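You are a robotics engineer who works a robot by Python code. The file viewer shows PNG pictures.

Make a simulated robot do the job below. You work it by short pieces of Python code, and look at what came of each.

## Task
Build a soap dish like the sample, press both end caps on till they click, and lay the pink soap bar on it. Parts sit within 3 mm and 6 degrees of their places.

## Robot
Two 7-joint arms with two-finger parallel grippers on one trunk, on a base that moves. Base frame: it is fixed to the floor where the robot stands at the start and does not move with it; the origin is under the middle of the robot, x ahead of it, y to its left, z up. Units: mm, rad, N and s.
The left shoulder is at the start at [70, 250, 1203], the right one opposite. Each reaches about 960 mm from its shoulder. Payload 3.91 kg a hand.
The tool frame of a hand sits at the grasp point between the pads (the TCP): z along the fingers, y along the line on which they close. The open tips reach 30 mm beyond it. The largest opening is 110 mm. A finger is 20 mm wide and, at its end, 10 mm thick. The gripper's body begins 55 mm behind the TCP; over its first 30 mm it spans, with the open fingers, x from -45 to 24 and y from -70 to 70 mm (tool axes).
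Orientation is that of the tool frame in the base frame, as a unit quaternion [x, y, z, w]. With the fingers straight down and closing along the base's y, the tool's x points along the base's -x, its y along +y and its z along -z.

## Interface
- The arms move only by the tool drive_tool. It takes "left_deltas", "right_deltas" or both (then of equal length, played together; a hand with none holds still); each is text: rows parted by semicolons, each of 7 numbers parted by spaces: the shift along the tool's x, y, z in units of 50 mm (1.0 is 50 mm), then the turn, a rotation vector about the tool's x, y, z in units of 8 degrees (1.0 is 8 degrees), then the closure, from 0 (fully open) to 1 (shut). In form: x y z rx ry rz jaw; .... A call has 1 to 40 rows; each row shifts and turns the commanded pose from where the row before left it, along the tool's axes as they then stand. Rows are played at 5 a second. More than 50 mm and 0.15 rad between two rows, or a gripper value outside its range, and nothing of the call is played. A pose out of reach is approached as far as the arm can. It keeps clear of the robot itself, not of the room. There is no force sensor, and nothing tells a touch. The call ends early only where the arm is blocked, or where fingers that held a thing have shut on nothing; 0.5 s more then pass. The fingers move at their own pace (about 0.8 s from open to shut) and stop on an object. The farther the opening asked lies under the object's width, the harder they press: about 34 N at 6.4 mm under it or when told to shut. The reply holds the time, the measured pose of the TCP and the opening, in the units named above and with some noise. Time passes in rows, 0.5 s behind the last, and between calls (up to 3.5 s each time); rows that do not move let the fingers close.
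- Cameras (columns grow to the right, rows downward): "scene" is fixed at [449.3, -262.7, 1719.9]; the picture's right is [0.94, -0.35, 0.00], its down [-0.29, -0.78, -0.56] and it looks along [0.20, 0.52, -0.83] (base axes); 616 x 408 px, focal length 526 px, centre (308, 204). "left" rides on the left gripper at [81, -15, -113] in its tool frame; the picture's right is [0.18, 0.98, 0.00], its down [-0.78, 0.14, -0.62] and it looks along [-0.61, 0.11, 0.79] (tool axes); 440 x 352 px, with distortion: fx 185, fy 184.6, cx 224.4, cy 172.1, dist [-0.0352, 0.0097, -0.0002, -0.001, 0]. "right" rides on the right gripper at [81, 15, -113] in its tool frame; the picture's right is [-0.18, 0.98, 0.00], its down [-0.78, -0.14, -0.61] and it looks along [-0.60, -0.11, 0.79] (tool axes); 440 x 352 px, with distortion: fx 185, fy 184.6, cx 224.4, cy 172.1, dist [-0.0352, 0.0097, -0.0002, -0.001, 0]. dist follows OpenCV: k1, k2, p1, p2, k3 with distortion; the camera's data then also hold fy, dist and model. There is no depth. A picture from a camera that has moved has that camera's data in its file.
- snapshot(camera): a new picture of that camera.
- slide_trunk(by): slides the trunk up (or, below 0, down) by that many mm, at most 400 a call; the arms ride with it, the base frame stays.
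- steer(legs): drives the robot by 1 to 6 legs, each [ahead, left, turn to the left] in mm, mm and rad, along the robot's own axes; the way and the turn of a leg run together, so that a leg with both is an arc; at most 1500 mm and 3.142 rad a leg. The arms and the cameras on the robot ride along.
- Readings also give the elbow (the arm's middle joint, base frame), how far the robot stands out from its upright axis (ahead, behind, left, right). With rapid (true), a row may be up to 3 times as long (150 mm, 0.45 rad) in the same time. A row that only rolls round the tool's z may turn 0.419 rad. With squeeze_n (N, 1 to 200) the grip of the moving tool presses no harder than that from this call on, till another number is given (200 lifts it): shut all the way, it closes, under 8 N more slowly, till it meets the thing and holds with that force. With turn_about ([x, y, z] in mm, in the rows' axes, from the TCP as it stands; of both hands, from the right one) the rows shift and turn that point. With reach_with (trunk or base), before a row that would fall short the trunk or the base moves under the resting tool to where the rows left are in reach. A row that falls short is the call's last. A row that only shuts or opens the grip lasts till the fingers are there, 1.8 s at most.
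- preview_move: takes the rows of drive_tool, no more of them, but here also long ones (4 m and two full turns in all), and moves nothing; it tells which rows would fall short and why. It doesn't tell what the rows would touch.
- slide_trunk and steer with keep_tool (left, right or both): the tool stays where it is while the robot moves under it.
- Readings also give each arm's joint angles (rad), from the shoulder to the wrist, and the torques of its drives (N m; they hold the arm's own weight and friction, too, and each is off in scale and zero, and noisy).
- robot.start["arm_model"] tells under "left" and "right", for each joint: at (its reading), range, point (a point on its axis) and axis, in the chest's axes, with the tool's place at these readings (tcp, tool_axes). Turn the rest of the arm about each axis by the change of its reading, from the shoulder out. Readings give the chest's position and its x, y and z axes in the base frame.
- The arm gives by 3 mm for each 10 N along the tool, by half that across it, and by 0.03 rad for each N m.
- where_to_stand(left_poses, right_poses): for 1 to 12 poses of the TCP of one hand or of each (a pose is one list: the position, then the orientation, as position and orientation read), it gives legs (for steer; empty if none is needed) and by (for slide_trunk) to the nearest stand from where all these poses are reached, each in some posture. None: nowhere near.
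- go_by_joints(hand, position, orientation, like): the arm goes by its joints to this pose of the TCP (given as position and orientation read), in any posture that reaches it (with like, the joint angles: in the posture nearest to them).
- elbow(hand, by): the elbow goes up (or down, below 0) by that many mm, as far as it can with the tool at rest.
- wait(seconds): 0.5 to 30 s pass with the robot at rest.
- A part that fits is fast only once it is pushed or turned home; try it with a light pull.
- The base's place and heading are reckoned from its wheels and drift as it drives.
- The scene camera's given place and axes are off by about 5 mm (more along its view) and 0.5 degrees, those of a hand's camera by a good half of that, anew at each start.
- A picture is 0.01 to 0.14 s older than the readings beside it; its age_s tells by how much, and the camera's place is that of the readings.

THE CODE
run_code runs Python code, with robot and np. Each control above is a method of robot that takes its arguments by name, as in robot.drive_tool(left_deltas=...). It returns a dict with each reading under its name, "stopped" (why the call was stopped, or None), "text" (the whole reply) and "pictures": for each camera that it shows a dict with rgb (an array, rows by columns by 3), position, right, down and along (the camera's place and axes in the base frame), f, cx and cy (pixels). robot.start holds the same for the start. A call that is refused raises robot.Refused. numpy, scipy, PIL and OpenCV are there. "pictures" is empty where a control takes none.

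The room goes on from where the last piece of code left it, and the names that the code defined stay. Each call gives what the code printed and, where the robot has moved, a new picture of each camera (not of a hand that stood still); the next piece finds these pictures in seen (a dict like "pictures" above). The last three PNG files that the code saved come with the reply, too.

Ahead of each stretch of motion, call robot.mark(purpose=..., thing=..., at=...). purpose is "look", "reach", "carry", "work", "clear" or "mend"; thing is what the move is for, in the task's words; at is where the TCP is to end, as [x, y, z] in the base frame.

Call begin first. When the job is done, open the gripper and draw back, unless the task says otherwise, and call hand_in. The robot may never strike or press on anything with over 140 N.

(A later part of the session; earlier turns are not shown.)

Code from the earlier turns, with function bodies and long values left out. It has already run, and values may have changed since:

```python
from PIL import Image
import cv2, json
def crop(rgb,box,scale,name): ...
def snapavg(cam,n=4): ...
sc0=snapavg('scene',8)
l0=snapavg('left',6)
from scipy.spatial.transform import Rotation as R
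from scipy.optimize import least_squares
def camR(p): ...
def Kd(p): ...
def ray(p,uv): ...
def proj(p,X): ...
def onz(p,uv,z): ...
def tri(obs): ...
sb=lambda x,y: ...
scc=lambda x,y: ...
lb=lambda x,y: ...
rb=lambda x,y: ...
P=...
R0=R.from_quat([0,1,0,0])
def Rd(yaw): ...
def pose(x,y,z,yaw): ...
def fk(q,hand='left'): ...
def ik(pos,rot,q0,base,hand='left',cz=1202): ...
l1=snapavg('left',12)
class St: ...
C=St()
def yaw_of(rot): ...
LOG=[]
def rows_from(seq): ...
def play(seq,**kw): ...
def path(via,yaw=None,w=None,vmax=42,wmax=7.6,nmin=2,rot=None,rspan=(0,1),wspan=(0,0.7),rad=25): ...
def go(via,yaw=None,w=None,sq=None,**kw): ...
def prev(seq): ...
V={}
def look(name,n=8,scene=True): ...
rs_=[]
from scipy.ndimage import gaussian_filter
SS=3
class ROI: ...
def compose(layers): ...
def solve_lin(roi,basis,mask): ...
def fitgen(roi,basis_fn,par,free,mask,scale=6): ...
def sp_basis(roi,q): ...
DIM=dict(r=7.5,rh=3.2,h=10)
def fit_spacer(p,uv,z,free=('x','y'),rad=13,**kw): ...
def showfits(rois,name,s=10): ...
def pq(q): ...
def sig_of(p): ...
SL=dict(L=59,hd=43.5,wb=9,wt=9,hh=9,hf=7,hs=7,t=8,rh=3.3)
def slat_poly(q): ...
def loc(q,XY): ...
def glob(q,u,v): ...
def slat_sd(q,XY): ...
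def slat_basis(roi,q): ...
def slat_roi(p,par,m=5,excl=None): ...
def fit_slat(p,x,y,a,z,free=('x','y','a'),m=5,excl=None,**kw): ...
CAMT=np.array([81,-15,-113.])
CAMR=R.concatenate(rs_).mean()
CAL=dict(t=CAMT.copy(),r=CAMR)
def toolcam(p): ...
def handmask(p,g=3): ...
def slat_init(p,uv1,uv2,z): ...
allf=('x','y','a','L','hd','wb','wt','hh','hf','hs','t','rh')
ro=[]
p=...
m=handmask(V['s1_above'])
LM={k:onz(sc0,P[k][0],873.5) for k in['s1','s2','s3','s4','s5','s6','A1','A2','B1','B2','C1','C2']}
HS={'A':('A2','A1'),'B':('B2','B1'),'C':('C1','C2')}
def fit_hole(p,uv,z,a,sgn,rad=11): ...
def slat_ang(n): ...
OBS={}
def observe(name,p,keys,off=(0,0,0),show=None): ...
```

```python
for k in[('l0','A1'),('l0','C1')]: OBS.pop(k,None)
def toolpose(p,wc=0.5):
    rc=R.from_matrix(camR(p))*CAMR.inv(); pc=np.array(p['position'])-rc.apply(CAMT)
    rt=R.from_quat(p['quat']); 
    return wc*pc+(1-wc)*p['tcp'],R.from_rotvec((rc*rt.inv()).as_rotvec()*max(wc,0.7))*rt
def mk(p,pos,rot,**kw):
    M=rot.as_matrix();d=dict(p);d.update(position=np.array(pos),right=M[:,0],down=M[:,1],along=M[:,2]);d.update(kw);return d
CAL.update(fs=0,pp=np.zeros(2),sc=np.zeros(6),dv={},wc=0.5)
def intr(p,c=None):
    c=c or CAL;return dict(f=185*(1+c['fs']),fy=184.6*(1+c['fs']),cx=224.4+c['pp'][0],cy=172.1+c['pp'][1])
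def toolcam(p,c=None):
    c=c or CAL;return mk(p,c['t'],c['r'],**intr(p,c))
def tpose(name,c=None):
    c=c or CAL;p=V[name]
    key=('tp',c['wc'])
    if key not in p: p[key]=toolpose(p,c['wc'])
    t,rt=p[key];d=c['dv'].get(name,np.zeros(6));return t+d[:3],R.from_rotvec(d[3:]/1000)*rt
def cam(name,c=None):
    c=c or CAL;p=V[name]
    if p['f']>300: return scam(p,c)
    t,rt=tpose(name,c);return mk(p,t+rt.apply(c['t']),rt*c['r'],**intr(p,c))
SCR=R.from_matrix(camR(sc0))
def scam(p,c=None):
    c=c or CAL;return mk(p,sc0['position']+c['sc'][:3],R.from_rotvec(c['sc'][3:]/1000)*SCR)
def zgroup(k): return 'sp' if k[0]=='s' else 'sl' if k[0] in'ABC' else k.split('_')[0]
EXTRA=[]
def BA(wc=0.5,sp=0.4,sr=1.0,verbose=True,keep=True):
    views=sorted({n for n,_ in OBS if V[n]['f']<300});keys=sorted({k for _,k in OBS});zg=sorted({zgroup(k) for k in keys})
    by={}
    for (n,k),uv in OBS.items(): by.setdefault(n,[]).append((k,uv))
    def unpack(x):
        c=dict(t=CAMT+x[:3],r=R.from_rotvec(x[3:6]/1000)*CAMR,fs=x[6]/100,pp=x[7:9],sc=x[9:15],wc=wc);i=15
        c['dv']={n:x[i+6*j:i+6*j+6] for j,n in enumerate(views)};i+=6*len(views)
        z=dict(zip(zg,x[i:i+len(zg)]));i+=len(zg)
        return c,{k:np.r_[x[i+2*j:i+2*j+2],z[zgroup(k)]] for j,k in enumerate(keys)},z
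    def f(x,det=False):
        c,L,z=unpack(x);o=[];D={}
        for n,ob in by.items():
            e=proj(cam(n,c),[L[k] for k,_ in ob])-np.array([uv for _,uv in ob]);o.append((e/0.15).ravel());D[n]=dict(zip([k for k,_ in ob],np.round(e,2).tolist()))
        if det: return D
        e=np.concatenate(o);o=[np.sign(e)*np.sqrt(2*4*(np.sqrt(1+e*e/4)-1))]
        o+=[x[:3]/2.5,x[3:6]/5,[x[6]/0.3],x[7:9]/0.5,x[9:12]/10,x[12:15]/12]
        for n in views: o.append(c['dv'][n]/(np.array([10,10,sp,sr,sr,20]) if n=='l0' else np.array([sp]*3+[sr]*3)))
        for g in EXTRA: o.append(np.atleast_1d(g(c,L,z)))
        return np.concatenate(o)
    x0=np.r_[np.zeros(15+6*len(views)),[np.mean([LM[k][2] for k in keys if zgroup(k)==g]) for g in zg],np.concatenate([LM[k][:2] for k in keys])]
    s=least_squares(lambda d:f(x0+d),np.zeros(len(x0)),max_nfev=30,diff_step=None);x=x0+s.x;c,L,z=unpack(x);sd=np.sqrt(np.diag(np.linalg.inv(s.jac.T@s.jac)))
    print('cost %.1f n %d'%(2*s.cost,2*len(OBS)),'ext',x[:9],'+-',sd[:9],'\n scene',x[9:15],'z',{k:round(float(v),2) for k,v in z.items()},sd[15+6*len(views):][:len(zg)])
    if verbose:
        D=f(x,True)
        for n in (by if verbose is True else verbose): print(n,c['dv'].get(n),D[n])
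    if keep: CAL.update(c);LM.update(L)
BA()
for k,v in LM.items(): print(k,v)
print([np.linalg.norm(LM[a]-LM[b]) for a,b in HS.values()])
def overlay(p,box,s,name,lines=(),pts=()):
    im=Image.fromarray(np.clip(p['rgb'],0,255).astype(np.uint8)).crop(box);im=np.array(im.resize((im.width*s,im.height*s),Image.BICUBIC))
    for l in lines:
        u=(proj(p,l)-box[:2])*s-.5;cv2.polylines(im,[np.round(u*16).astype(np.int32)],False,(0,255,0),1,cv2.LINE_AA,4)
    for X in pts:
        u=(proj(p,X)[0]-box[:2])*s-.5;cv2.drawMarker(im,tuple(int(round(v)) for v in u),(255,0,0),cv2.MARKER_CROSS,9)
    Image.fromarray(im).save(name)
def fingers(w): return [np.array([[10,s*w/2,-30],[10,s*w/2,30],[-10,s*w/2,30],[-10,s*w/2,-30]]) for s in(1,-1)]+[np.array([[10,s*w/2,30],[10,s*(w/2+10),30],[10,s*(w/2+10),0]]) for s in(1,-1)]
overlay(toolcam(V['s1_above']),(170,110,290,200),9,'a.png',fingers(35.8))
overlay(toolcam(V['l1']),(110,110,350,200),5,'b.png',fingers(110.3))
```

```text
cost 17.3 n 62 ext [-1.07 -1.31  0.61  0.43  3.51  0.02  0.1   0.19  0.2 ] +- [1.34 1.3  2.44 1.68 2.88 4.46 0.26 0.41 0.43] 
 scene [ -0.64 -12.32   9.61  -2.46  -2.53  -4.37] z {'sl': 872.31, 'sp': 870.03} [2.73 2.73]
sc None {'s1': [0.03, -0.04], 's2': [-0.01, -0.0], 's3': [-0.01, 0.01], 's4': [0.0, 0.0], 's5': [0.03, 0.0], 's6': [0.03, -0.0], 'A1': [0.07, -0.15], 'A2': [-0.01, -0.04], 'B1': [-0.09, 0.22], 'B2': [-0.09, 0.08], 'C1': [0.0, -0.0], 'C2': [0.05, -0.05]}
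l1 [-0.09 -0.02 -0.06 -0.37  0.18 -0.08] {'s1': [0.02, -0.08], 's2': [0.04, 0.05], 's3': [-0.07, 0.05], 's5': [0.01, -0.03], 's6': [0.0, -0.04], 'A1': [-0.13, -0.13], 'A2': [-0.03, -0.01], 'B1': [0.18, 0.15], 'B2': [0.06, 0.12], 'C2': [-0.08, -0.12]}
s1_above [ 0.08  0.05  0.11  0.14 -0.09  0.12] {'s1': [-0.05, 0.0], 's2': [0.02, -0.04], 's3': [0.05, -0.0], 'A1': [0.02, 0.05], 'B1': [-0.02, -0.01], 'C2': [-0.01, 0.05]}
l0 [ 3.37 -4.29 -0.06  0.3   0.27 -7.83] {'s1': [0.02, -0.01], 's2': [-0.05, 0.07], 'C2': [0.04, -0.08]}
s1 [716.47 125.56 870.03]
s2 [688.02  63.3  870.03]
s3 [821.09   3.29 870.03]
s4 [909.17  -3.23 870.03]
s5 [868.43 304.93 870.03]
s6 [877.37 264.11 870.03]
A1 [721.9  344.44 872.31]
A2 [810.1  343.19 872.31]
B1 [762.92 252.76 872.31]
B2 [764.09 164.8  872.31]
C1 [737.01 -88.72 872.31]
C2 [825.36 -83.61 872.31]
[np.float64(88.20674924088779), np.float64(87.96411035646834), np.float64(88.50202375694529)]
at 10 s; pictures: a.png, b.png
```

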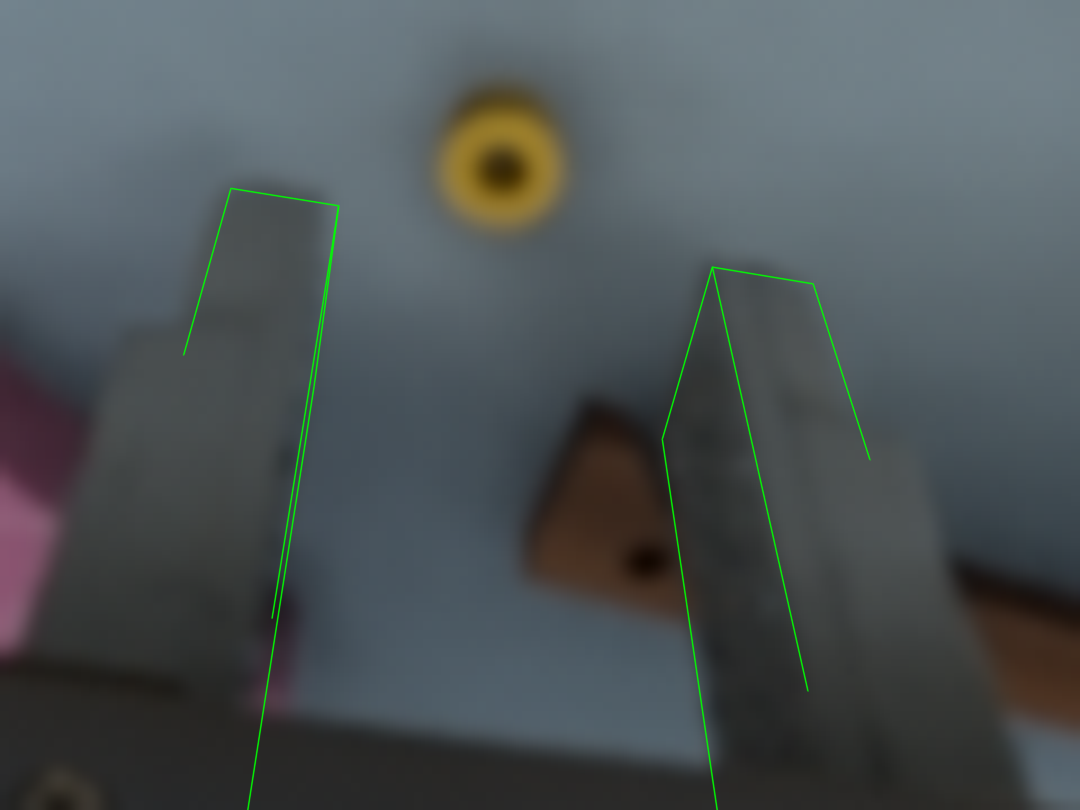

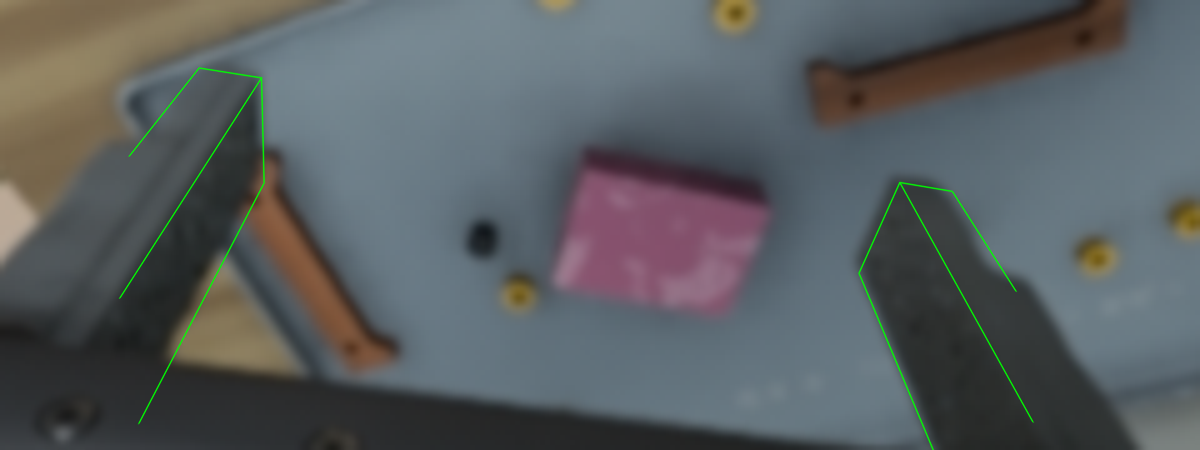

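```python
from scipy.ndimage import map_coordinates
from scipy.special import erf
SL.update(hd=44,L=60)
def edge_pt(p,a,b,half=4.0,sig=1.3):
    """sub-pixel edge across image segment a-b; returns point, contrast"""
    a=np.array(a);b=np.array(b);t=(b-a)/np.linalg.norm(b-a);n=np.array([-t[1],t[0]]);off=0
    for it in range(3):
        s=np.arange(-half,half+.01,.25);base_=a+np.linspace(0,1,7)[:,None]*(b-a)
        X=base_[:,None,:]+(s+off)[None,:,None]*n-.5
        pr=np.stack([map_coordinates(p['rgb'][...,c],[X[...,1],X[...,0]],order=1).mean(0) for c in range(3)],1)
        best=None
        for o in np.arange(-2,2.01,.02):
            A=np.stack([np.ones_like(s),erf((s-o)/sig/1.414)],1);co=np.linalg.lstsq(A,pr,rcond=None)[0];e=((A@co-pr)**2).mean()
            if best is None or e<best[0]: best=(e,o,co)
        off+=best[1]
    return (a+b)/2+off*n,np.linalg.norm(best[2][1])*2,np.sqrt(best[0]),off
FE=[]
for n in['l0','l1','s1_above']:
    p=V[n];tc=toolcam(p);h=p['w']/2
    for s in(1,-1):
        for nm,A_,B_ in[('tipside',(6,s*h,30),(-6,s*h,30)),('far1',(-10,s*h,24),(-10,s*h,12)),('far2',(-10,s*h,8),(-10,s*h,-4)),('far3',(-10,s*h,-6),(-10,s*h,-14)),('tipfront',(10,s*(h+2.5),30),(10,s*(h+6),30))]:
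            u=proj(tc,[A_,B_]);pt,con,e,off=edge_pt(p,u[0],u[1])
            ok=con>35 and e/con<0.03
            print(n,s,nm,'off %.2f con %.0f e %.1f'%(off,con,e),ok)
            if ok: FE.append((n,nm,np.array([A_,B_],float),pt))
def fe_res(c,L,z):
    o=[];tc=toolcam(l1,c)
    for n,nm,AB,pt in FE:
        u=proj(tc,AB);t=u[1]-u[0];t/=np.linalg.norm(t);o.append(((pt-u[0])@np.array([-t[1],t[0]]))/0.4)
    return np.array(o)
EXTRA[:]=[fe_res]
BA();print(fe_res(CAL,0,0)*.4)
print([np.linalg.norm(LM[a]-LM[b]) for a,b in HS.values()],LM['s1'])
s_=scam(sc0)
for uv in[(259,319),(277,402),(298,485),(703,253),(730,331),(752,413)]: print(onz(s_,(225+uv[0]/12,60+uv[1]/12),880))
```

```text
l0 1 tipside off 2.44 con 53 e 1.0 True
l0 1 far1 off -0.36 con 44 e 1.2 True
l0 1 far2 off -0.54 con 57 e 1.3 True
l0 1 far3 off -0.84 con 64 e 2.4 False
l0 1 tipfront off -1.16 con 103 e 2.0 True
l0 -1 tipside off 0.32 con 116 e 2.6 True
l0 -1 far1 off 1.42 con 178 e 1.6 True
l0 -1 far2 off 1.46 con 174 e 1.8 True
l0 -1 far3 off 1.54 con 86 e 1.1 True
l0 -1 tipfront off 0.82 con 85 e 2.9 False
l1 1 tipside off 1.74 con 84 e 0.9 True
l1 1 far1 off -0.36 con 117 e 1.0 True
l1 1 far2 off -0.40 con 136 e 1.0 True
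l1 1 far3 off -0.40 con 110 e 1.4 True
l1 1 tipfront off -1.30 con 83 e 1.2 True
l1 -1 tipside off 0.34 con 104 e 2.4 True
l1 -1 far1 off 0.78 con 81 e 1.3 True
l1 -1 far2 off 1.66 con 120 e 2.9 True
l1 -1 far3 off 1.40 con 133 e 1.0 True
l1 -1 tipfront off 1.84 con 53 e 1.3 True
s1_above 1 tipside off 1.12 con 29 e 0.7 False
s1_above 1 far1 off -0.10 con 25 e 1.6 False
s1_above 1 far2 off -0.34 con 42 e 0.8 True
s1_above 1 far3 off -0.54 con 96 e 0.8 True
s1_above 1 tipfront off -1.36 con 60 e 0.8 True
s1_above -1 tipside off 0.66 con 35 e 0.3 True
s1_above -1 far1 off -0.22 con 24 e 2.0 False
s1_above -1 far2 off -1.32 con 35 e 1.3 False
s1_above -1 far3 off -2.62 con 53 e 1.1 True
s1_above -1 tipfront off 1.34 con 68 e 0.5 True
cost 104.8 n 62 ext [-2.48 -1.84 -0.63 -2.09  4.92 -3.48 -0.   -0.12  0.22] +- [0.39 0.4  0.53 1.57 2.53 2.39 0.25 0.38 0.42] 
 scene [  0.22 -15.51   6.34   2.39  -4.91  -0.75] z {'sl': 873.64, 'sp': 871.64} [1.12 1.14]
sc None {'s1': [0.04, -0.01], 's2': [0.01, -0.0], 's3': [-0.05, 0.0], 's4': [-0.0, 0.0], 's5': [0.04, 0.0], 's6': [0.05, -0.0], 'A1': [0.0, -0.19], 'A2': [0.0, -0.05], 'B1': [-0.08, 0.24], 'B2': [-0.07, 0.1], 'C1': [0.0, -0.0], 'C2': [0.05, -0.06]}
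l1 [-0.14 -0.14 -0.15 -0.49  0.47 -0.01] {'s1': [-0.02, -0.04], 's2': [0.03, 0.12], 's3': [-0.1, 0.02], 's5': [0.01, -0.05], 's6': [0.01, -0.06], 'A1': [-0.11, -0.13], 'A2': [-0.04, -0.02], 'B1': [0.17, 0.15], 'B2': [0.08, 0.11], 'C2': [-0.09, -0.17]}
s1_above [ 0.14  0.18  0.11 -0.26 -0.33 -0.01] {'s1': [-0.02, -0.0], 's2': [0.06, -0.07], 's3': [0.02, 0.05], 'A1': [-0.03, 0.03], 'B1': [-0.0, -0.01], 'C2': [-0.01, 0.05]}
l0 [ 3.54 -5.95  0.02 -0.06  0.05 -8.39] {'s1': [0.07, -0.03], 's2': [-0.07, 0.07], 'C2': [0.0, -0.04]}
[ 1.33 -0.11 -0.18  0.37  0.26  0.39  0.39  0.44  0.63 -0.11 -0.04  0.05  0.23  0.28 -0.25  0.59  0.3  -0.14 -0.25 -0.38  0.31  0.25 -3.   -0.5 ]
[np.float64(88.31955470383122), np.float64(88.04117216248433), np.float64(88.31091412811926)] [717.17 126.34 871.64]
[639.59 615.37 880.  ]
[636.25 592.69 880.  ]
[633.49 570.28 880.  ]
[725.08 602.89 880.  ]
[722.86 580.82 880.  ]
[719.45 558.52 880.  ]
at 10 s; pictures: none, as the robot has not moved
```

```python
FE[:]=[f for f,e in zip(FE,fe_res(CAL,0,0)*.4) if abs(e)<1]
def deblur(rgb,sig=1.25,k=0.004):
    a=np.pad(np.asarray(rgb,float),((16,16),(16,16),(0,0)),mode='reflect');fy=np.fft.fftfreq(a.shape[0])[:,None];fx=np.fft.fftfreq(a.shape[1])[None]
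    H=np.exp(-2*np.pi**2*sig**2*(fx**2+fy**2));G=(H*(1+k)/(H*H+k))[...,None]
    return np.clip(np.real(np.fft.ifft2(np.fft.fft2(a,axes=(0,1))*G,axes=(0,1))),0,255)[16:-16,16:-16]
crop(deblur(V['s1_above']['rgb'],1.1),(85,130,135,185),16,'a.png')
crop(sc0['rgb'],(384,150,424,212),16,'b.png')
crop(sc0['rgb'],(420,268,504,312),14,'c.png')
```

```text
at 10 s; pictures: a.png, b.png, c.png
```

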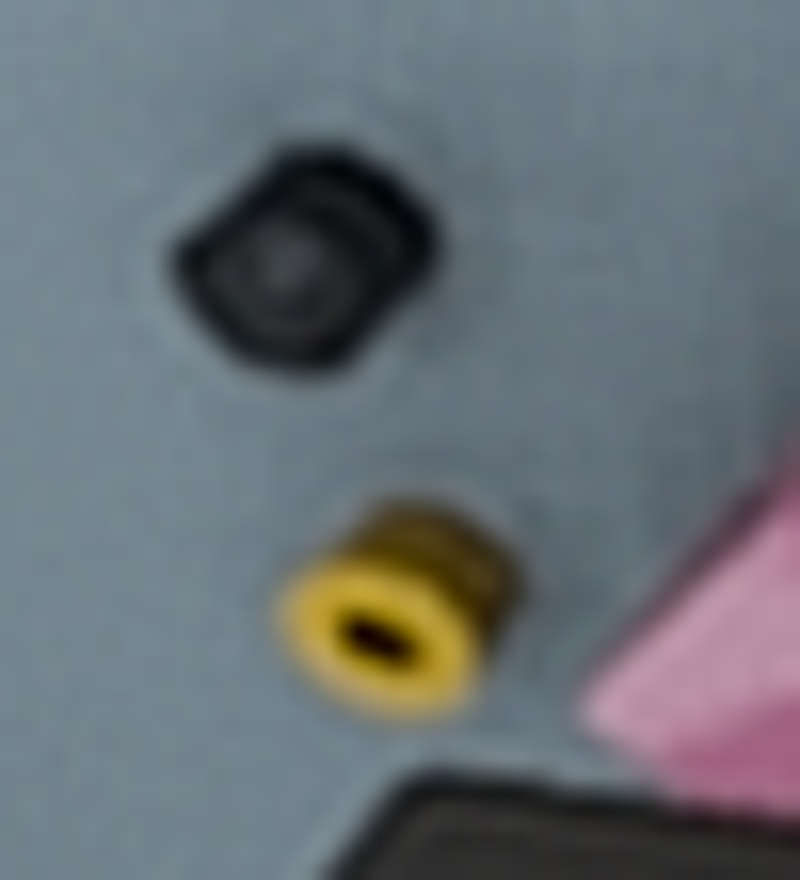

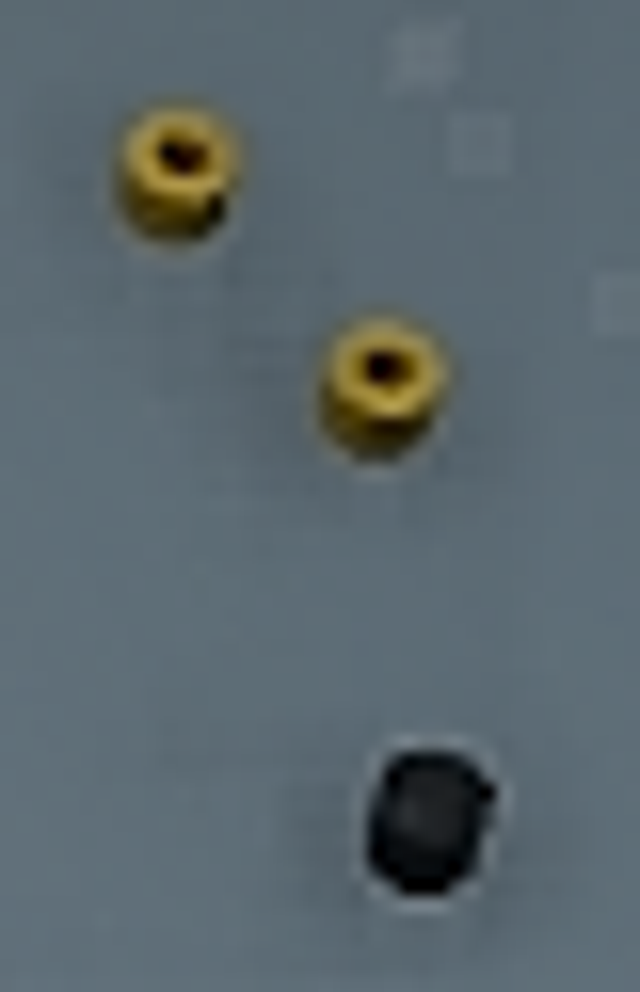

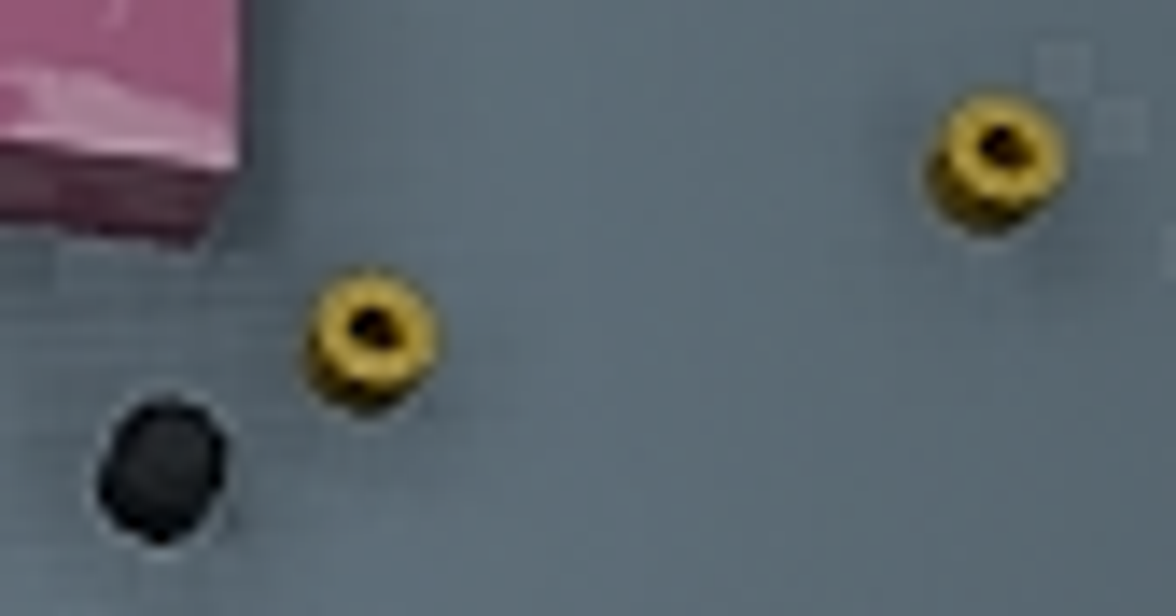

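```python
DIM['h']=9.7
BA(verbose=False)
t,rt=tpose('s1_above');print(t,(rt*Rd(10).inv()).as_rotvec()*1000,LM['s1'])
C.p=t.copy();C.r=rt
robot.mark(purpose="reach",thing="yellow spacer",at=[717,126,895])
go([(LM['s1'][0],LM['s1'][1],920),(LM['s1'][0],LM['s1'][1],895)],w=30,vmax=20,nmin=4)
p=look('s1_at')
print(toolpose(p,1)[0]-C.p,(toolpose(p,1)[1]*C.r.inv()).as_rotvec()*1000)
crop(deblur(p['rgb'],1.0,0.01),(0,0,440,220),3,'a.png')
```

```text
cost 30.4 n 62 ext [-2.55 -1.19 -0.13 -0.26  5.11 -1.78  0.01  0.03  0.19] +- [0.39 0.41 0.55 1.58 2.54 2.44 0.25 0.38 0.42] 
 scene [  0.74 -13.69   8.36  -0.2   -3.23  -2.38] z {'sl': 873.04, 'sp': 870.86} [1.13 1.15]
[712.1  124.58 946.15] [-3.53 -1.57 -5.55] [717.33 126.18 870.86]
t 11.2 rows 4 cmd [717.33 126.18 895.  ] err [ 2.47  0.02 -0.4 ] rot err mrad [1.99 0.17 1.72] w 29.0 stopped None
   q [0.974, 1.171, -1.105, 1.721, 1.335, -1.513, 1.154] tau [15.0, 11.29, 9.15, 1.27, 0.28, 0.11, -0.08] chest [25.3, -24.6, 1202.1]
[ 3.54  0.25 -0.34] [ 1.92 -1.29  4.81]
at 11 s; pictures: scene, left, a.png
```

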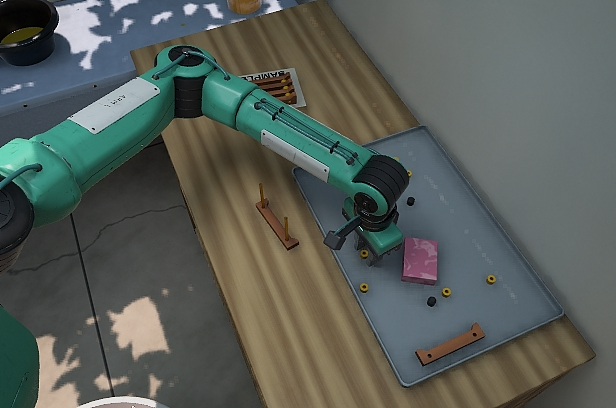

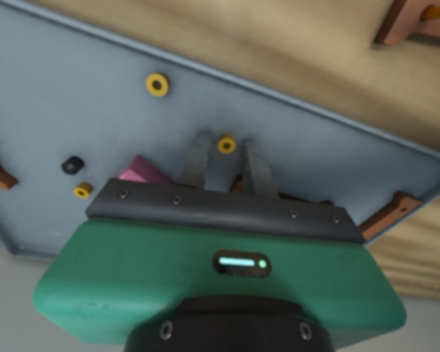

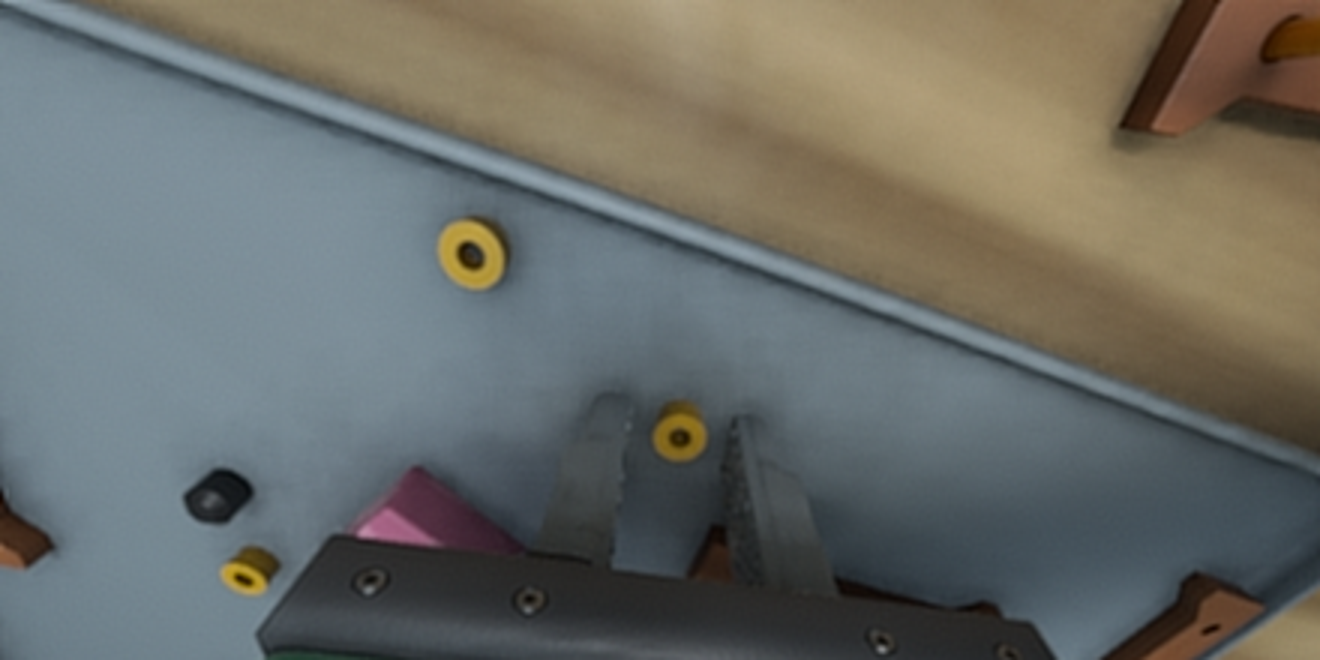

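```python
observe('s1_at',cam('s1_at'),['s1','s2','s3','A1'],show='b.png')
for wc in(0,1): 
    print('wc',wc);BA(wc=wc,sp=0.1,sr=0.3,verbose=False,keep=False)
BA(sp=0.5,sr=1.5)
def intool(name,X):
    t,rt=tpose(name);return rt.inv().apply(np.array(X)-t)
print(intool('s1_at',LM['s1']),tpose('s1_at')[0])
for c_,r_,d in LOG:
    pc,rc,_,_=fk(np.array(d['left_joint angles']));A=np.array(d['chest axes']).T
    print(c_,d['left_position'],A@pc+d['chest position'],d['chest position'],d['chest axes'],d['robot x, y, heading'],d['trunk travel left (down, up)'])
```

```text
s1_at s1 [226.72 146.2 ] d [-0.6   0.72] rms 5.1
s1_at s2 [157.07  85.31] d [-0.4   1.27] rms 5.0
s1_at s3 [ 81.36 193.24] d [0.08 0.48] rms 5.2
s1_at A1 [403.7 209.7] d [-1.44 -0.18] rms 2.2
wc 0
cost 47.3 n 70 ext [-2.45 -0.95  0.02 -2.02  4.9  -1.79 -0.09  0.59  0.14] +- [0.26 0.29 0.52 1.16 1.89 2.27 0.23 0.25 0.41] 
 scene [  0.37 -15.27  11.02   0.1   -2.84  -3.11] z {'sl': 872.09, 'sp': 870.17} [0.55 0.57]
wc 1
cost 139.8 n 70 ext [-1.92 -1.84 -0.1  -1.7   2.12 -6.59  0.24  0.18  0.09] +- [0.26 0.3  0.52 1.18 1.92 2.29 0.23 0.25 0.41] 
 scene [  0.49 -15.63  10.71  -1.    -5.17   1.28] z {'sl': 871.93, 'sp': 870.21} [0.55 0.58]
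cost 33.3 n 70 ext [-2.27 -1.3   0.08 -1.14  3.35 -2.11  0.03  0.08  0.13] +- [0.39 0.4  0.56 1.48 2.58 2.43 0.25 0.37 0.42] 
 scene [ -0.02 -13.94  10.1   -1.11  -4.17  -2.34] z {'sl': 872.46, 'sp': 870.36} [0.93 0.93]
sc None {'s1': [0.04, -0.04], 's2': [-0.0, -0.01], 's3': [-0.03, 0.0], 's4': [-0.0, 0.0], 's5': [0.03, -0.0], 's6': [0.04, -0.01], 'A1': [0.04, -0.15], 'A2': [-0.01, -0.05], 'B1': [-0.08, 0.22], 'B2': [-0.08, 0.1], 'C1': [-0.0, 0.0], 'C2': [0.06, -0.04]}
l1 [-0.07  0.12 -0.1  -0.45  0.43  0.05] {'s1': [0.02, -0.05], 's2': [0.04, 0.08], 's3': [-0.08, 0.04], 's5': [0.0, -0.04], 's6': [0.0, -0.05], 'A1': [-0.13, -0.13], 'A2': [-0.04, -0.01], 'B1': [0.2, 0.15], 'B2': [0.08, 0.11], 'C2': [-0.08, -0.14]}
s1_above [ 0.49 -0.14 -0.09 -0.65 -0.45  0.19] {'s1': [-0.04, 0.03], 's2': [0.02, -0.05], 's3': [0.03, 0.02], 'A1': [-0.03, 0.01], 'B1': [-0.02, -0.02], 'C2': [0.0, 0.04]}
l0 [ 3.12 -4.91 -0.01  0.15  0.31 -7.91] {'s1': [0.06, -0.02], 's2': [-0.08, 0.07], 'C2': [0.02, -0.05]}
s1_at [-0.44  0.06  0.17  0.93  0.01 -0.17] {'s1': [-0.01, -0.04], 's2': [0.01, -0.01], 's3': [-0.0, 0.0], 'A1': [0.02, 0.04]}
[ 1.9   0.05 24.44] [719.9  126.37 894.8 ]
[716.07 126.49 945.  ] [712.4, 124.8, 946.3] [709.74 125.53 947.57] [26.4, -25.4, 1200.6] [[0.8905, -0.4549, -0.0036], [0.4549, 0.8905, -0.001], [0.0037, -0.0007, 1.0]] [20.2, -25.2, -0.471] [-638.0, 302.0]
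[717.33 126.18 895.  ] [719.8, 126.2, 894.6] [716.29 127.49 897.29] [25.3, -24.6, 1202.1] [[0.8905, -0.4549, -0.0035], [0.4549, 0.8905, -0.001], [0.0036, -0.0007, 1.0]] [20.2, -25.2, -0.471] [-638.0, 302.0]
at 11 s; pictures: b.png
```

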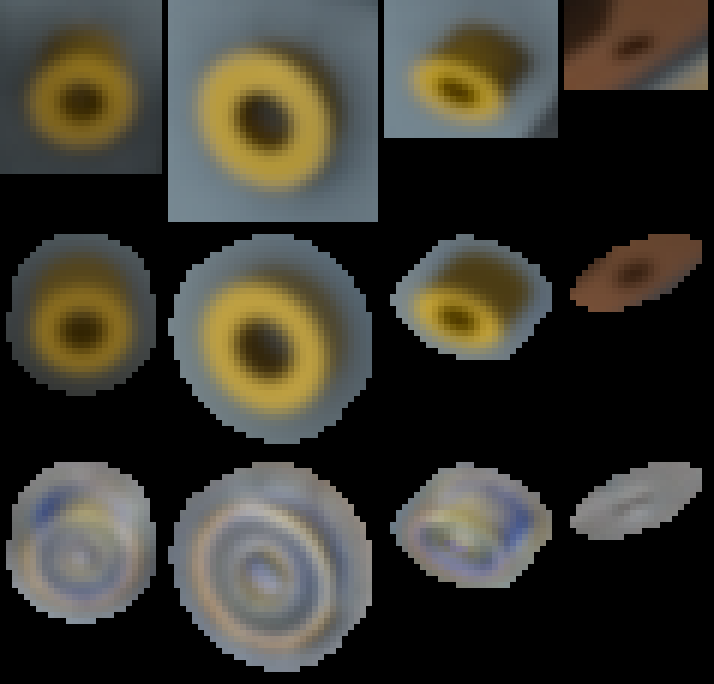

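```python
def toolpose(p,wc=0.1):
    rc=R.from_matrix(camR(p))*CAMR.inv(); pc=np.array(p['position'])-rc.apply(CAMT)
    rt=R.from_quat(p['quat']); 
    return wc*pc+(1-wc)*p['tcp'],R.from_rotvec((rc*rt.inv()).as_rotvec()*max(wc,0.3))*rt
BA(wc=0.1,sp=0.3,sr=1.0,verbose=False)
print(tri([(cam('sc'),sb(275,527)),(cam('l0'),lb(555,187)),(cam('l1'),(255+357/6,80/6))]))
print(tri([(cam('sc'),sb(283,658)),(cam('l0'),lb(648,107)),(cam('l1'),(255+238/6,106/6)),(cam('s1_above'),(1103/3,87/3))]))
print(tri([(cam('sc'),sb(123,324)),(cam('l0'),lb(826,172))]))
print(tri([(cam('sc'),sb(141,463)),(cam('l0'),lb(877,96))]))
def grip(sq,dp=(0,0,0),n=5):
    seq=[(C.p+np.array(dp),C.r,0)]*(1 if not np.any(dp) else n)
    return play(seq,squeeze_n=sq)
grip(15,(0,0,-1.3),3)
p=look('s1_grip')
crop(deblur(p['rgb'],1.0,0.01),(180,100,280,190),9,'a.png')
```

```text
code16:48: RuntimeWarning: invalid value encountered in sqrt
  s=least_squares(lambda d:f(x0+d),np.zeros(len(x0)),max_nfev=30,diff_step=None);x=x0+s.x;c,L,z=unpack(x);sd=np.sqrt(np.diag(np.linalg.inv(s.jac.T@s.jac)))
cost 34.6 n 70 ext [-2.36 -1.15  0.05 -1.45  3.79 -2.04 -0.01  0.29  0.19] +- [0.33 0.33 0.54 1.21 2.25 2.29 0.24 0.34 0.42] 
 scene [  0.24 -14.24  10.06  -0.53  -3.51  -2.94] z {'sl': 872.41, 'sp': 870.34} [0.71 0.71]
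(array([594.13, 206.49, 942.63]), [array([0. , 0.2]), array([-0. ,  0.1]), array([ 0.4, -0.2])])
(array([594.28, 205.88, 868.52]), [array([ 0.1, -0.3]), array([-0. , -0.1]), array([-0.1, -0.2]), array([-0.3,  0. ])])
(array([574.42, 292.38, 944.16]), [array([-0.2,  0.2]), array([0.1, 0.3])])
(array([575.56, 292.  , 868.12]), [array([ 0.2, -0.2]), array([-0. , -0.3])])
t 12.4 rows 3 cmd [717.33 126.18 893.7 ] err [ 2.47 -0.28  0.9 ] rot err mrad [ 4.16 -1.64 -0.28] w 12.9 stopped None
   q [0.974, 1.171, -1.107, 1.721, 1.332, -1.515, 1.154] tau [14.73, 11.64, 8.15, 0.06, -0.2, -0.09, -0.06] chest [24.9, -24.8, 1202.1]
at 12 s; pictures: scene, left, a.png
```

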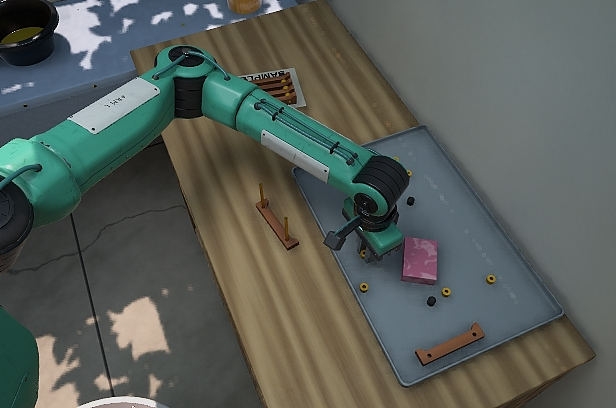

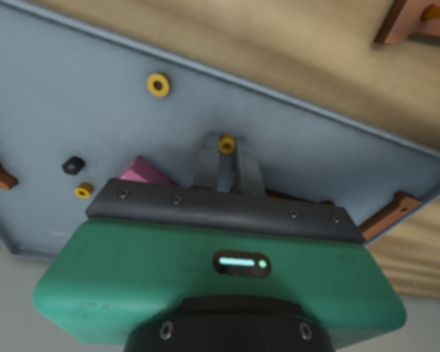

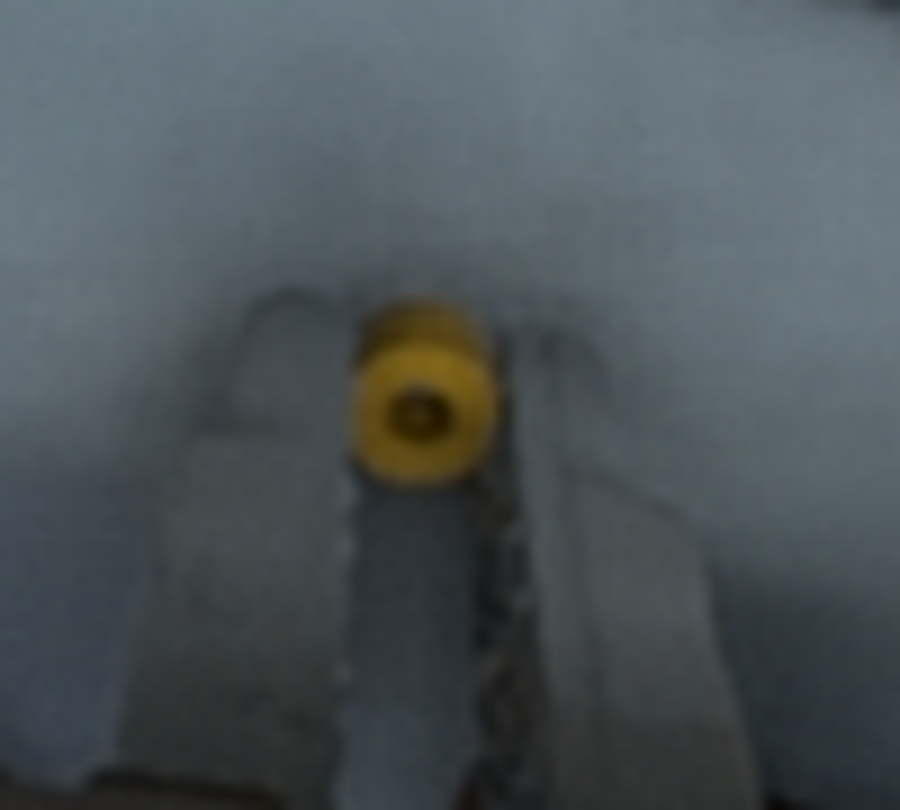

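```python
robot.mark(purpose="carry",thing="yellow spacer",at=[596,206,904])
go([(715,127,985),(595.5,206.5,1030),(595.5,206.5,1000)],yaw=12.5,vmax=36,rad=30)
p=look('s1_over',12)
crop(deblur(p['rgb'],1.0,0.01),(180,90,340,190),8,'a.png')
crop(deblur(p['rgb'],1.0,0.01),(340,120,440,240),8,'b.png')
crop(p['scene']['rgb'],(235,160,325,260),10,'c.png')
```

```text
t 15.1 rows 11 cmd [ 595.5  206.5 1000. ] err [ 2.8  0.7 -0.2] rot err mrad [3.76 2.42 6.24] w 12.7 stopped None
   q [0.963, 1.588, -1.002, 2.161, 1.555, -1.536, 1.272] tau [7.98, 11.36, 8.4, -1.59, 0.14, -0.04, -0.05] chest [25.3, -24.4, 1203.6]
at 15 s; pictures: scene, left, a.png, b.png, c.png
```

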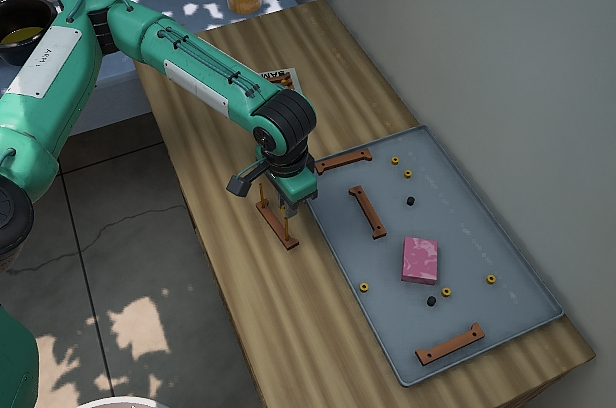

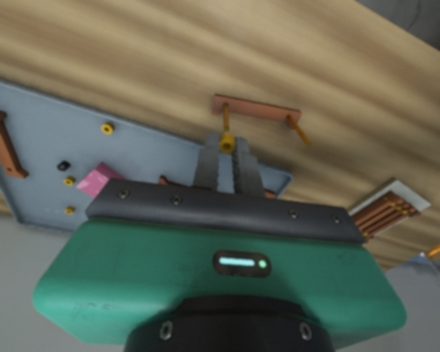

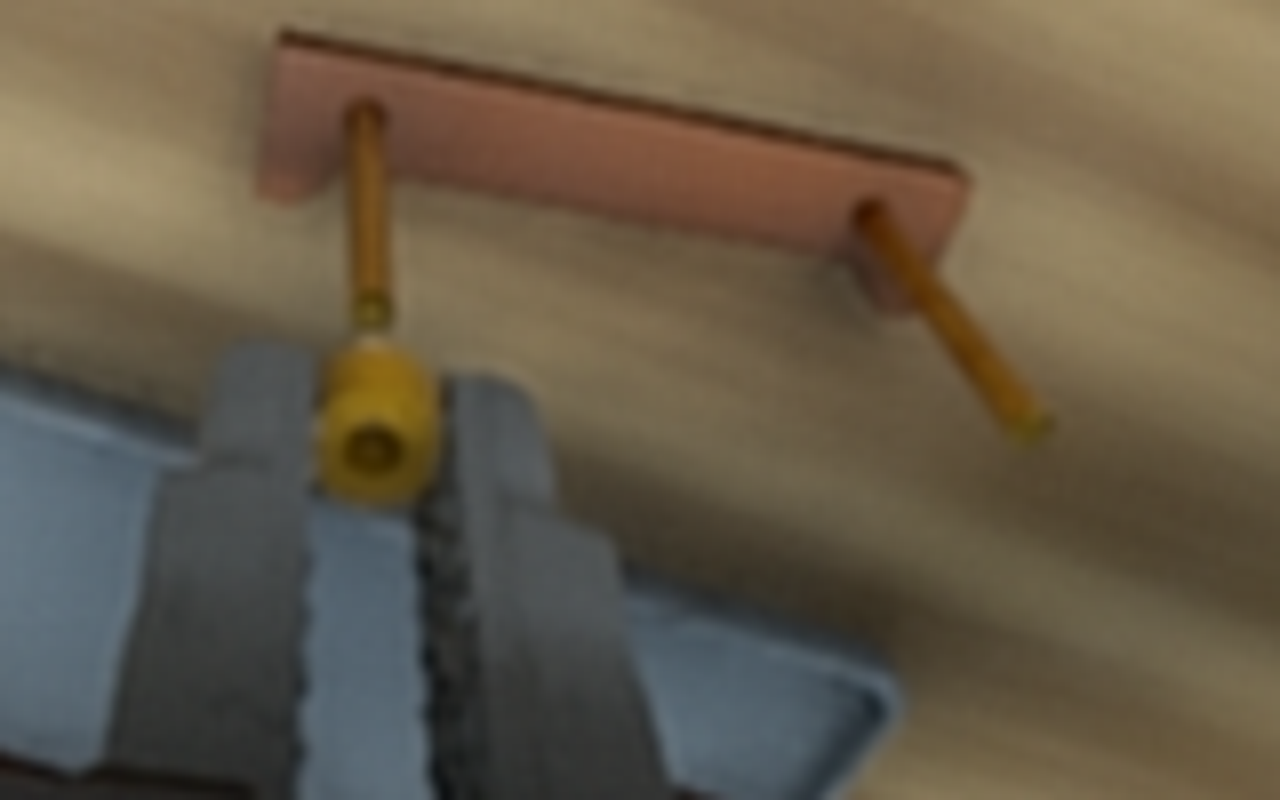

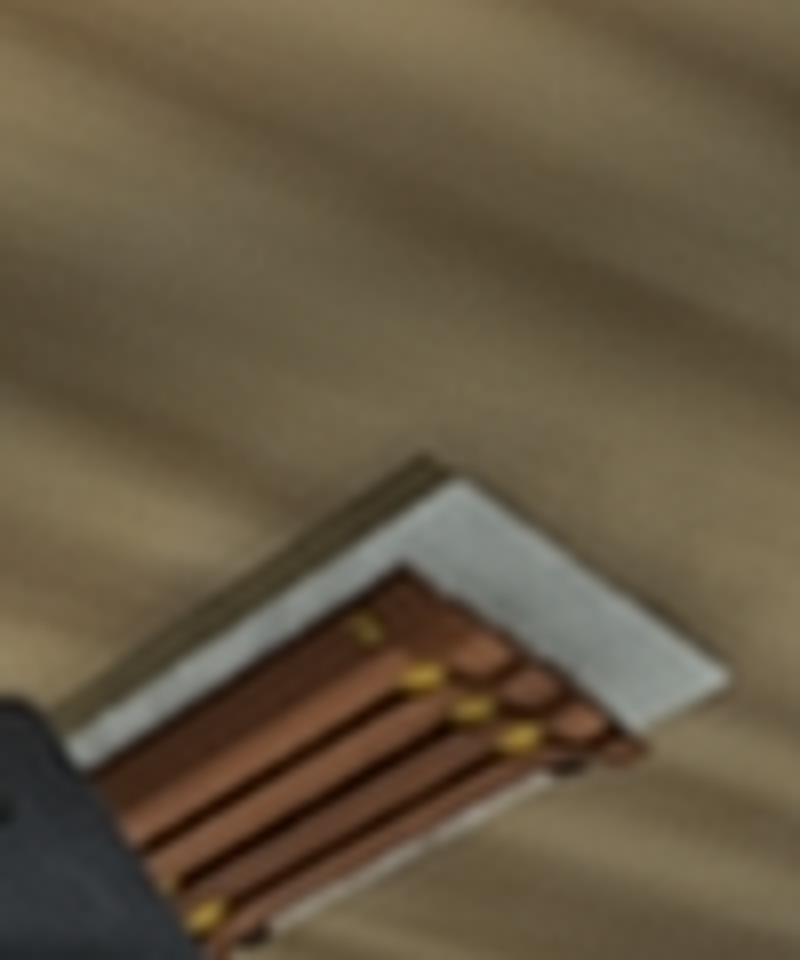

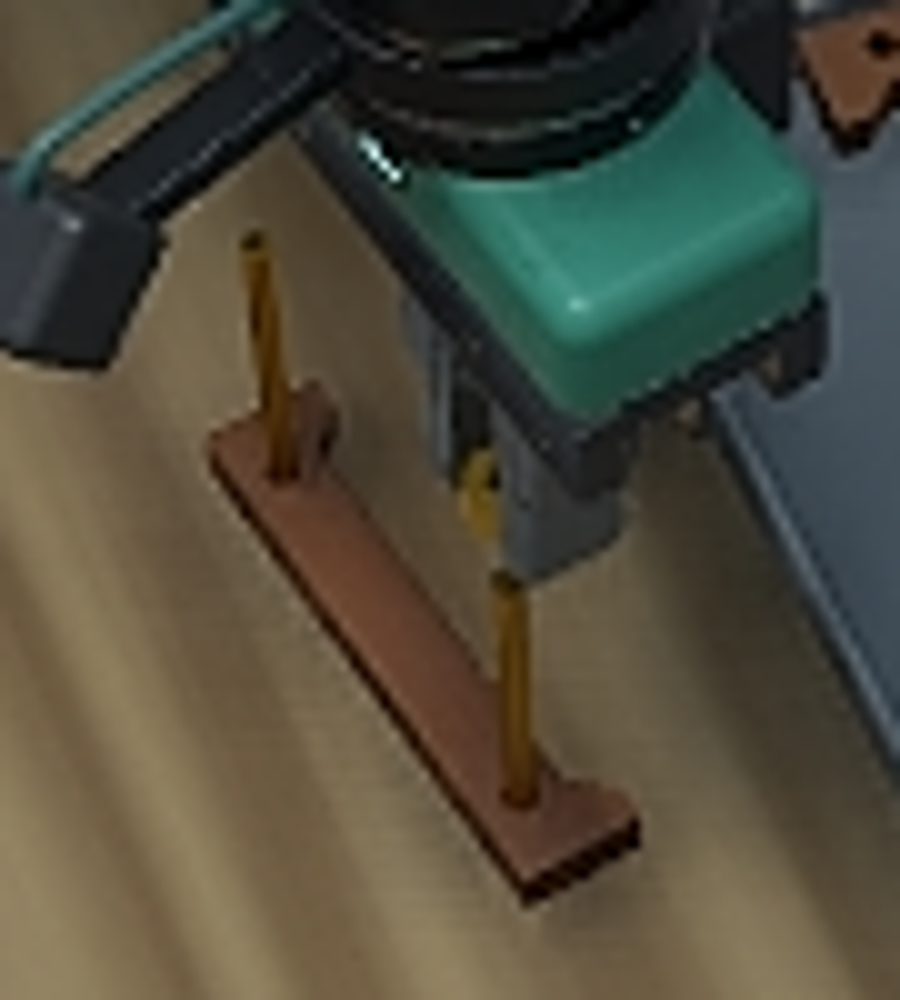

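```python
observe('s1_over',cam('s1_over'),['s2','s3','s4','C2'])
observe('s1_grip',cam('s1_grip'),['s2','s3','A1'])
# held parts: a frame like the base frame at yaw 0, origin at the TCP (x ahead = -tool x, z up)
def hcam(p): 
    c=toolcam(p);return mk(c,R0.apply(CAL['t']),R0*CAL['r'])
def fit_held_spacer(p,z,x0=0,free=('x','y')):
    c=hcam(p);u=proj(c,[x0,0,z])[0];roi=ROI(c,(u[0]-16,u[1]-20,u[0]+16,u[1]+14))
    par=dict(x=x0,y=0,z=z,sig=1.25,**DIM)
    def bs(roi,q):
        B=sp_basis(roi,q);cc=np.array([q['x'],q['y']]);d=roi.at(z)-cc
        return [B[0],B[1],B[2],B[3]+B[4],B[0]*roi.gx,B[0]*roi.gy,B[0]*roi.gx**2,B[0]*roi.gx*roi.gy,B[2]*roi.gy,B[1]*roi.gx]
    for it in range(2):
        cc=np.array([par['x'],par['y']]);mask=roi.down(roi.cyl(cc,z-10,z,8.5),.1)>.5
        par=fitgen(roi,bs,par,list(free),mask)
    par['uv']=proj(c,[par['x'],par['y'],z])[0];return par,roi
ro=[]
for n in['s1_grip','s1_over']:
    q_,roi=fit_held_spacer(V[n],-24.3,-2);print(pq(q_));ro.append(roi)
HELD=[(q_['uv'],-24.3)]
def held_res(c,L,z): return np.array([onz(toolcam(l1,c),uv,-zz)[1]/0.15 for uv,zz in HELD])
def hd_res(c,L,z): return np.array([(np.linalg.norm(L[a]-L[b])-88)/0.3 for a,b in HS.values()])
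EXTRA[:]=[fe_res,held_res]
BA(wc=0.1,sp=0.3,sr=1.0,verbose=['s1_over','s1_grip'])
print([np.linalg.norm(LM[a]-LM[b]) for a,b in HS.values()])
ROD=dict(rr=3.0,H=75)
def base_basis(roi,q):
    z=q['z'];t=q['t']
    sds=[slat_sd(q,roi.at(zz)) for zz in np.linspace(z,z-t,6)]
    hs=[glob(q,0,s*q['hd']) for s in(1,-1)]
    L=compose([roi.soft(np.min(sds,0),z),roi.soft(sds[0],z)]+[roi.cyl(c,z,z+q['H'],q['rr']) for c in hs]+[roi.disc(c,z+q['H'],q['rr']) for c in hs])
    ao=np.exp(-np.clip(sds[-1],0,None)/5)*L[0]
    B=[roi.down(m,q['sig']) for m in L+[ao]]
    u,v=loc(q,roi.at(z));u=roi.down(u,.1)/20;v=roi.down(v,.1)/60
    return B+[B[i]*g for i in(0,2) for g in(u,v,v*v,u*v)]+[B[0]*u*u,B[1]*v,B[1]*v*v,B[3]*u,B[4]*u]
def fit_base(p,par,free,m=4,excl=None):
    par=dict(par);par['sig']=sig_of(p)
    for it in range(2):
        z=par['z'];hs=[glob(par,0,s*par['hd']) for s in(1,-1)]
        pts=[[*glob(par,u+m*np.sign(u),v+m*np.sign(v)),zz] for u,v in slat_poly(par) for zz in(z,z-par['t'])]+[[h[0]+a,h[1]+b,z+par['H']] for h in hs for a in(-8,8) for b in(-8,8)]
        u=proj(p,pts);roi=ROI(p,(*(u.min(0)-1),*(u.max(0)+1)))
        mm=(np.minimum(slat_sd(par,roi.at(z)),slat_sd(par,roi.at(z-par['t'])))<m)*1.
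        for h in hs: mm=np.maximum(mm,roi.cyl(h,z,z+par['H'],3+m))
        mask=roi.down(mm,.1)>.5
        if p['f']<300: mask&=~handmask(p)[roi.box[1]:roi.box[3],roi.box[0]:roi.box[2]]
        if excl is not None: mask&=~excl(roi)
        par=fitgen(roi,base_basis,par,list(free),mask)
    par['rods']=np.array([glob(par,0,s*par['hd']) for s in(1,-1)]);return par,roi
BS=dict(x=584.8,y=249.2,a=12.5,z=868.5,**SL,**ROD)
def held_world(name,q):
    t,rt=tpose(name);return t+(rt*R0.inv()).apply([q['x'],q['y'],q['z']])
q_,roi=fit_held_spacer(V['s1_over'],-24.3,-2);hw=held_world('s1_over',q_);print('held',pq(q_),hw)
ex=lambda roi:roi.down(roi.cyl(hw[:2],hw[2]-10,hw[2],9),.1)>.5
showfits(ro,'b.png',8);ro=[]
sel=lambda q,ks:{k:np.round(q[k],2).tolist() for k in ks}
for n,fr in[('sc',('x','y','a','H','rr','t')),('s1_over',('x','y','a','z','H','rr','t')),('s1_over',('x','y','a','H','rr','t')),('l1',('x','y','a','H','rr')),('l0',('x','y','a','H','rr')),('s1_above',('x','y','a','rr','t'))]:
    q_,roi=fit_base(cam(n),BS,fr,excl=ex if n=='s1_over' else None);print(n,sel(q_,fr+('rms','rods')));ro.append(roi)
showfits([ro[i] for i in(0,2,3,5)],'a.png',4)
```

```text
s1_over s2 [106.86 129.3 ] d [1.19 1.31] rms 4.2
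s1_over s3 [ 68.37 182.42] d [1.29 0.82] rms 4.1
s1_over s4 [ 68.75 211.92] d [1.07 0.59] rms 3.1
s1_over C2 [  9.6  169.66] d [1.71 0.97] rms 2.2
s1_grip s2 [158.13  85.63] d [ 0.72 -0.45] rms 5.1
s1_grip s3 [ 82.2  193.34] d [ 0.3  -0.63] rms 4.5
s1_grip A1 [404.13 209.65] d [-0.14  0.08] rms 2.3
{'x': -1.84, 'y': 0.22, 'z': -24.3, 'sig': 1.25, 'r': 7.0, 'rh': 3.3, 'h': 9.7, 'rms': 4.82, 'uv': [226.89, 146.33]}
{'x': -1.62, 'y': 0.08, 'z': -24.3, 'sig': 1.25, 'r': 7.0, 'rh': 3.3, 'h': 9.7, 'rms': 6.56, 'uv': [226.68, 146.53]}
cost 54.3 n 84 ext [-2.73 -0.65 -0.01 -1.04  5.18  2.58 -0.17  0.23  0.45] +- [0.31 0.27 0.49 1.18 1.95 1.75 0.21 0.31 0.39] 
 scene [  0.27 -14.52   9.15   1.53  -1.6   -6.94] z {'sl': 872.21, 'sp': 870.15} [0.61 0.59]
s1_over [-0.4  -0.4  -0.02 -0.64  0.37 -1.58] {'s2': [0.0, -0.13], 's3': [-0.07, -0.02], 's4': [0.01, 0.03], 'C2': [-0.03, -0.04]}
s1_grip [ 0.16 -0.06  0.23 -0.33 -0.15  1.2 ] {'s2': [-0.06, 0.03], 's3': [0.02, 0.07], 'A1': [0.04, -0.05]}
[np.float64(88.423159748829), np.float64(88.29374774106908), np.float64(88.53891962273389)]
held {'x': -1.71, 'y': 0.17, 'z': -24.3, 'sig': 1.25, 'r': 7.0, 'rh': 3.3, 'h': 9.7, 'rms': 6.56, 'uv': [226.69, 146.52]} [596.08 206.56 975.45]
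sc {'x': 584.56, 'y': 248.13, 'a': 12.25, 'H': 77.28, 'rr': 2.81, 't': 7.41, 'rms': 11.42, 'rods': [[575.22, 291.13], [593.89, 205.13]]}
s1_over {'x': 586.05, 'y': 249.41, 'a': 12.13, 'z': 861.38, 'H': 80.73, 'rr': 2.93, 't': 0.88, 'rms': 4.71, 'rods': [[576.8, 292.43], [595.29, 206.39]]}
s1_over {'x': 585.38, 'y': 248.65, 'a': 11.95, 'H': 75.88, 'rr': 3.08, 't': 7.77, 'rms': 5.22, 'rods': [[576.26, 291.7], [594.49, 205.61]]}
l1 {'x': 585.04, 'y': 249.3, 'a': 14.51, 'H': 74.52, 'rr': 3.12, 'rms': 5.79, 'rods': [[574.01, 291.9], [596.06, 206.7]]}
l0 {'x': 585.7, 'y': 250.51, 'a': 11.75, 'H': 86.54, 'rr': 2.75, 'rms': 7.36, 'rods': [[576.74, 293.59], [594.66, 207.43]]}
s1_above {'x': 586.49, 'y': 248.79, 'a': 11.78, 'rr': 2.65, 't': 9.21, 'rms': 6.89, 'rods': [[577.51, 291.87], [595.48, 205.72]]}
at 15 s; pictures: b.png, a.png
```

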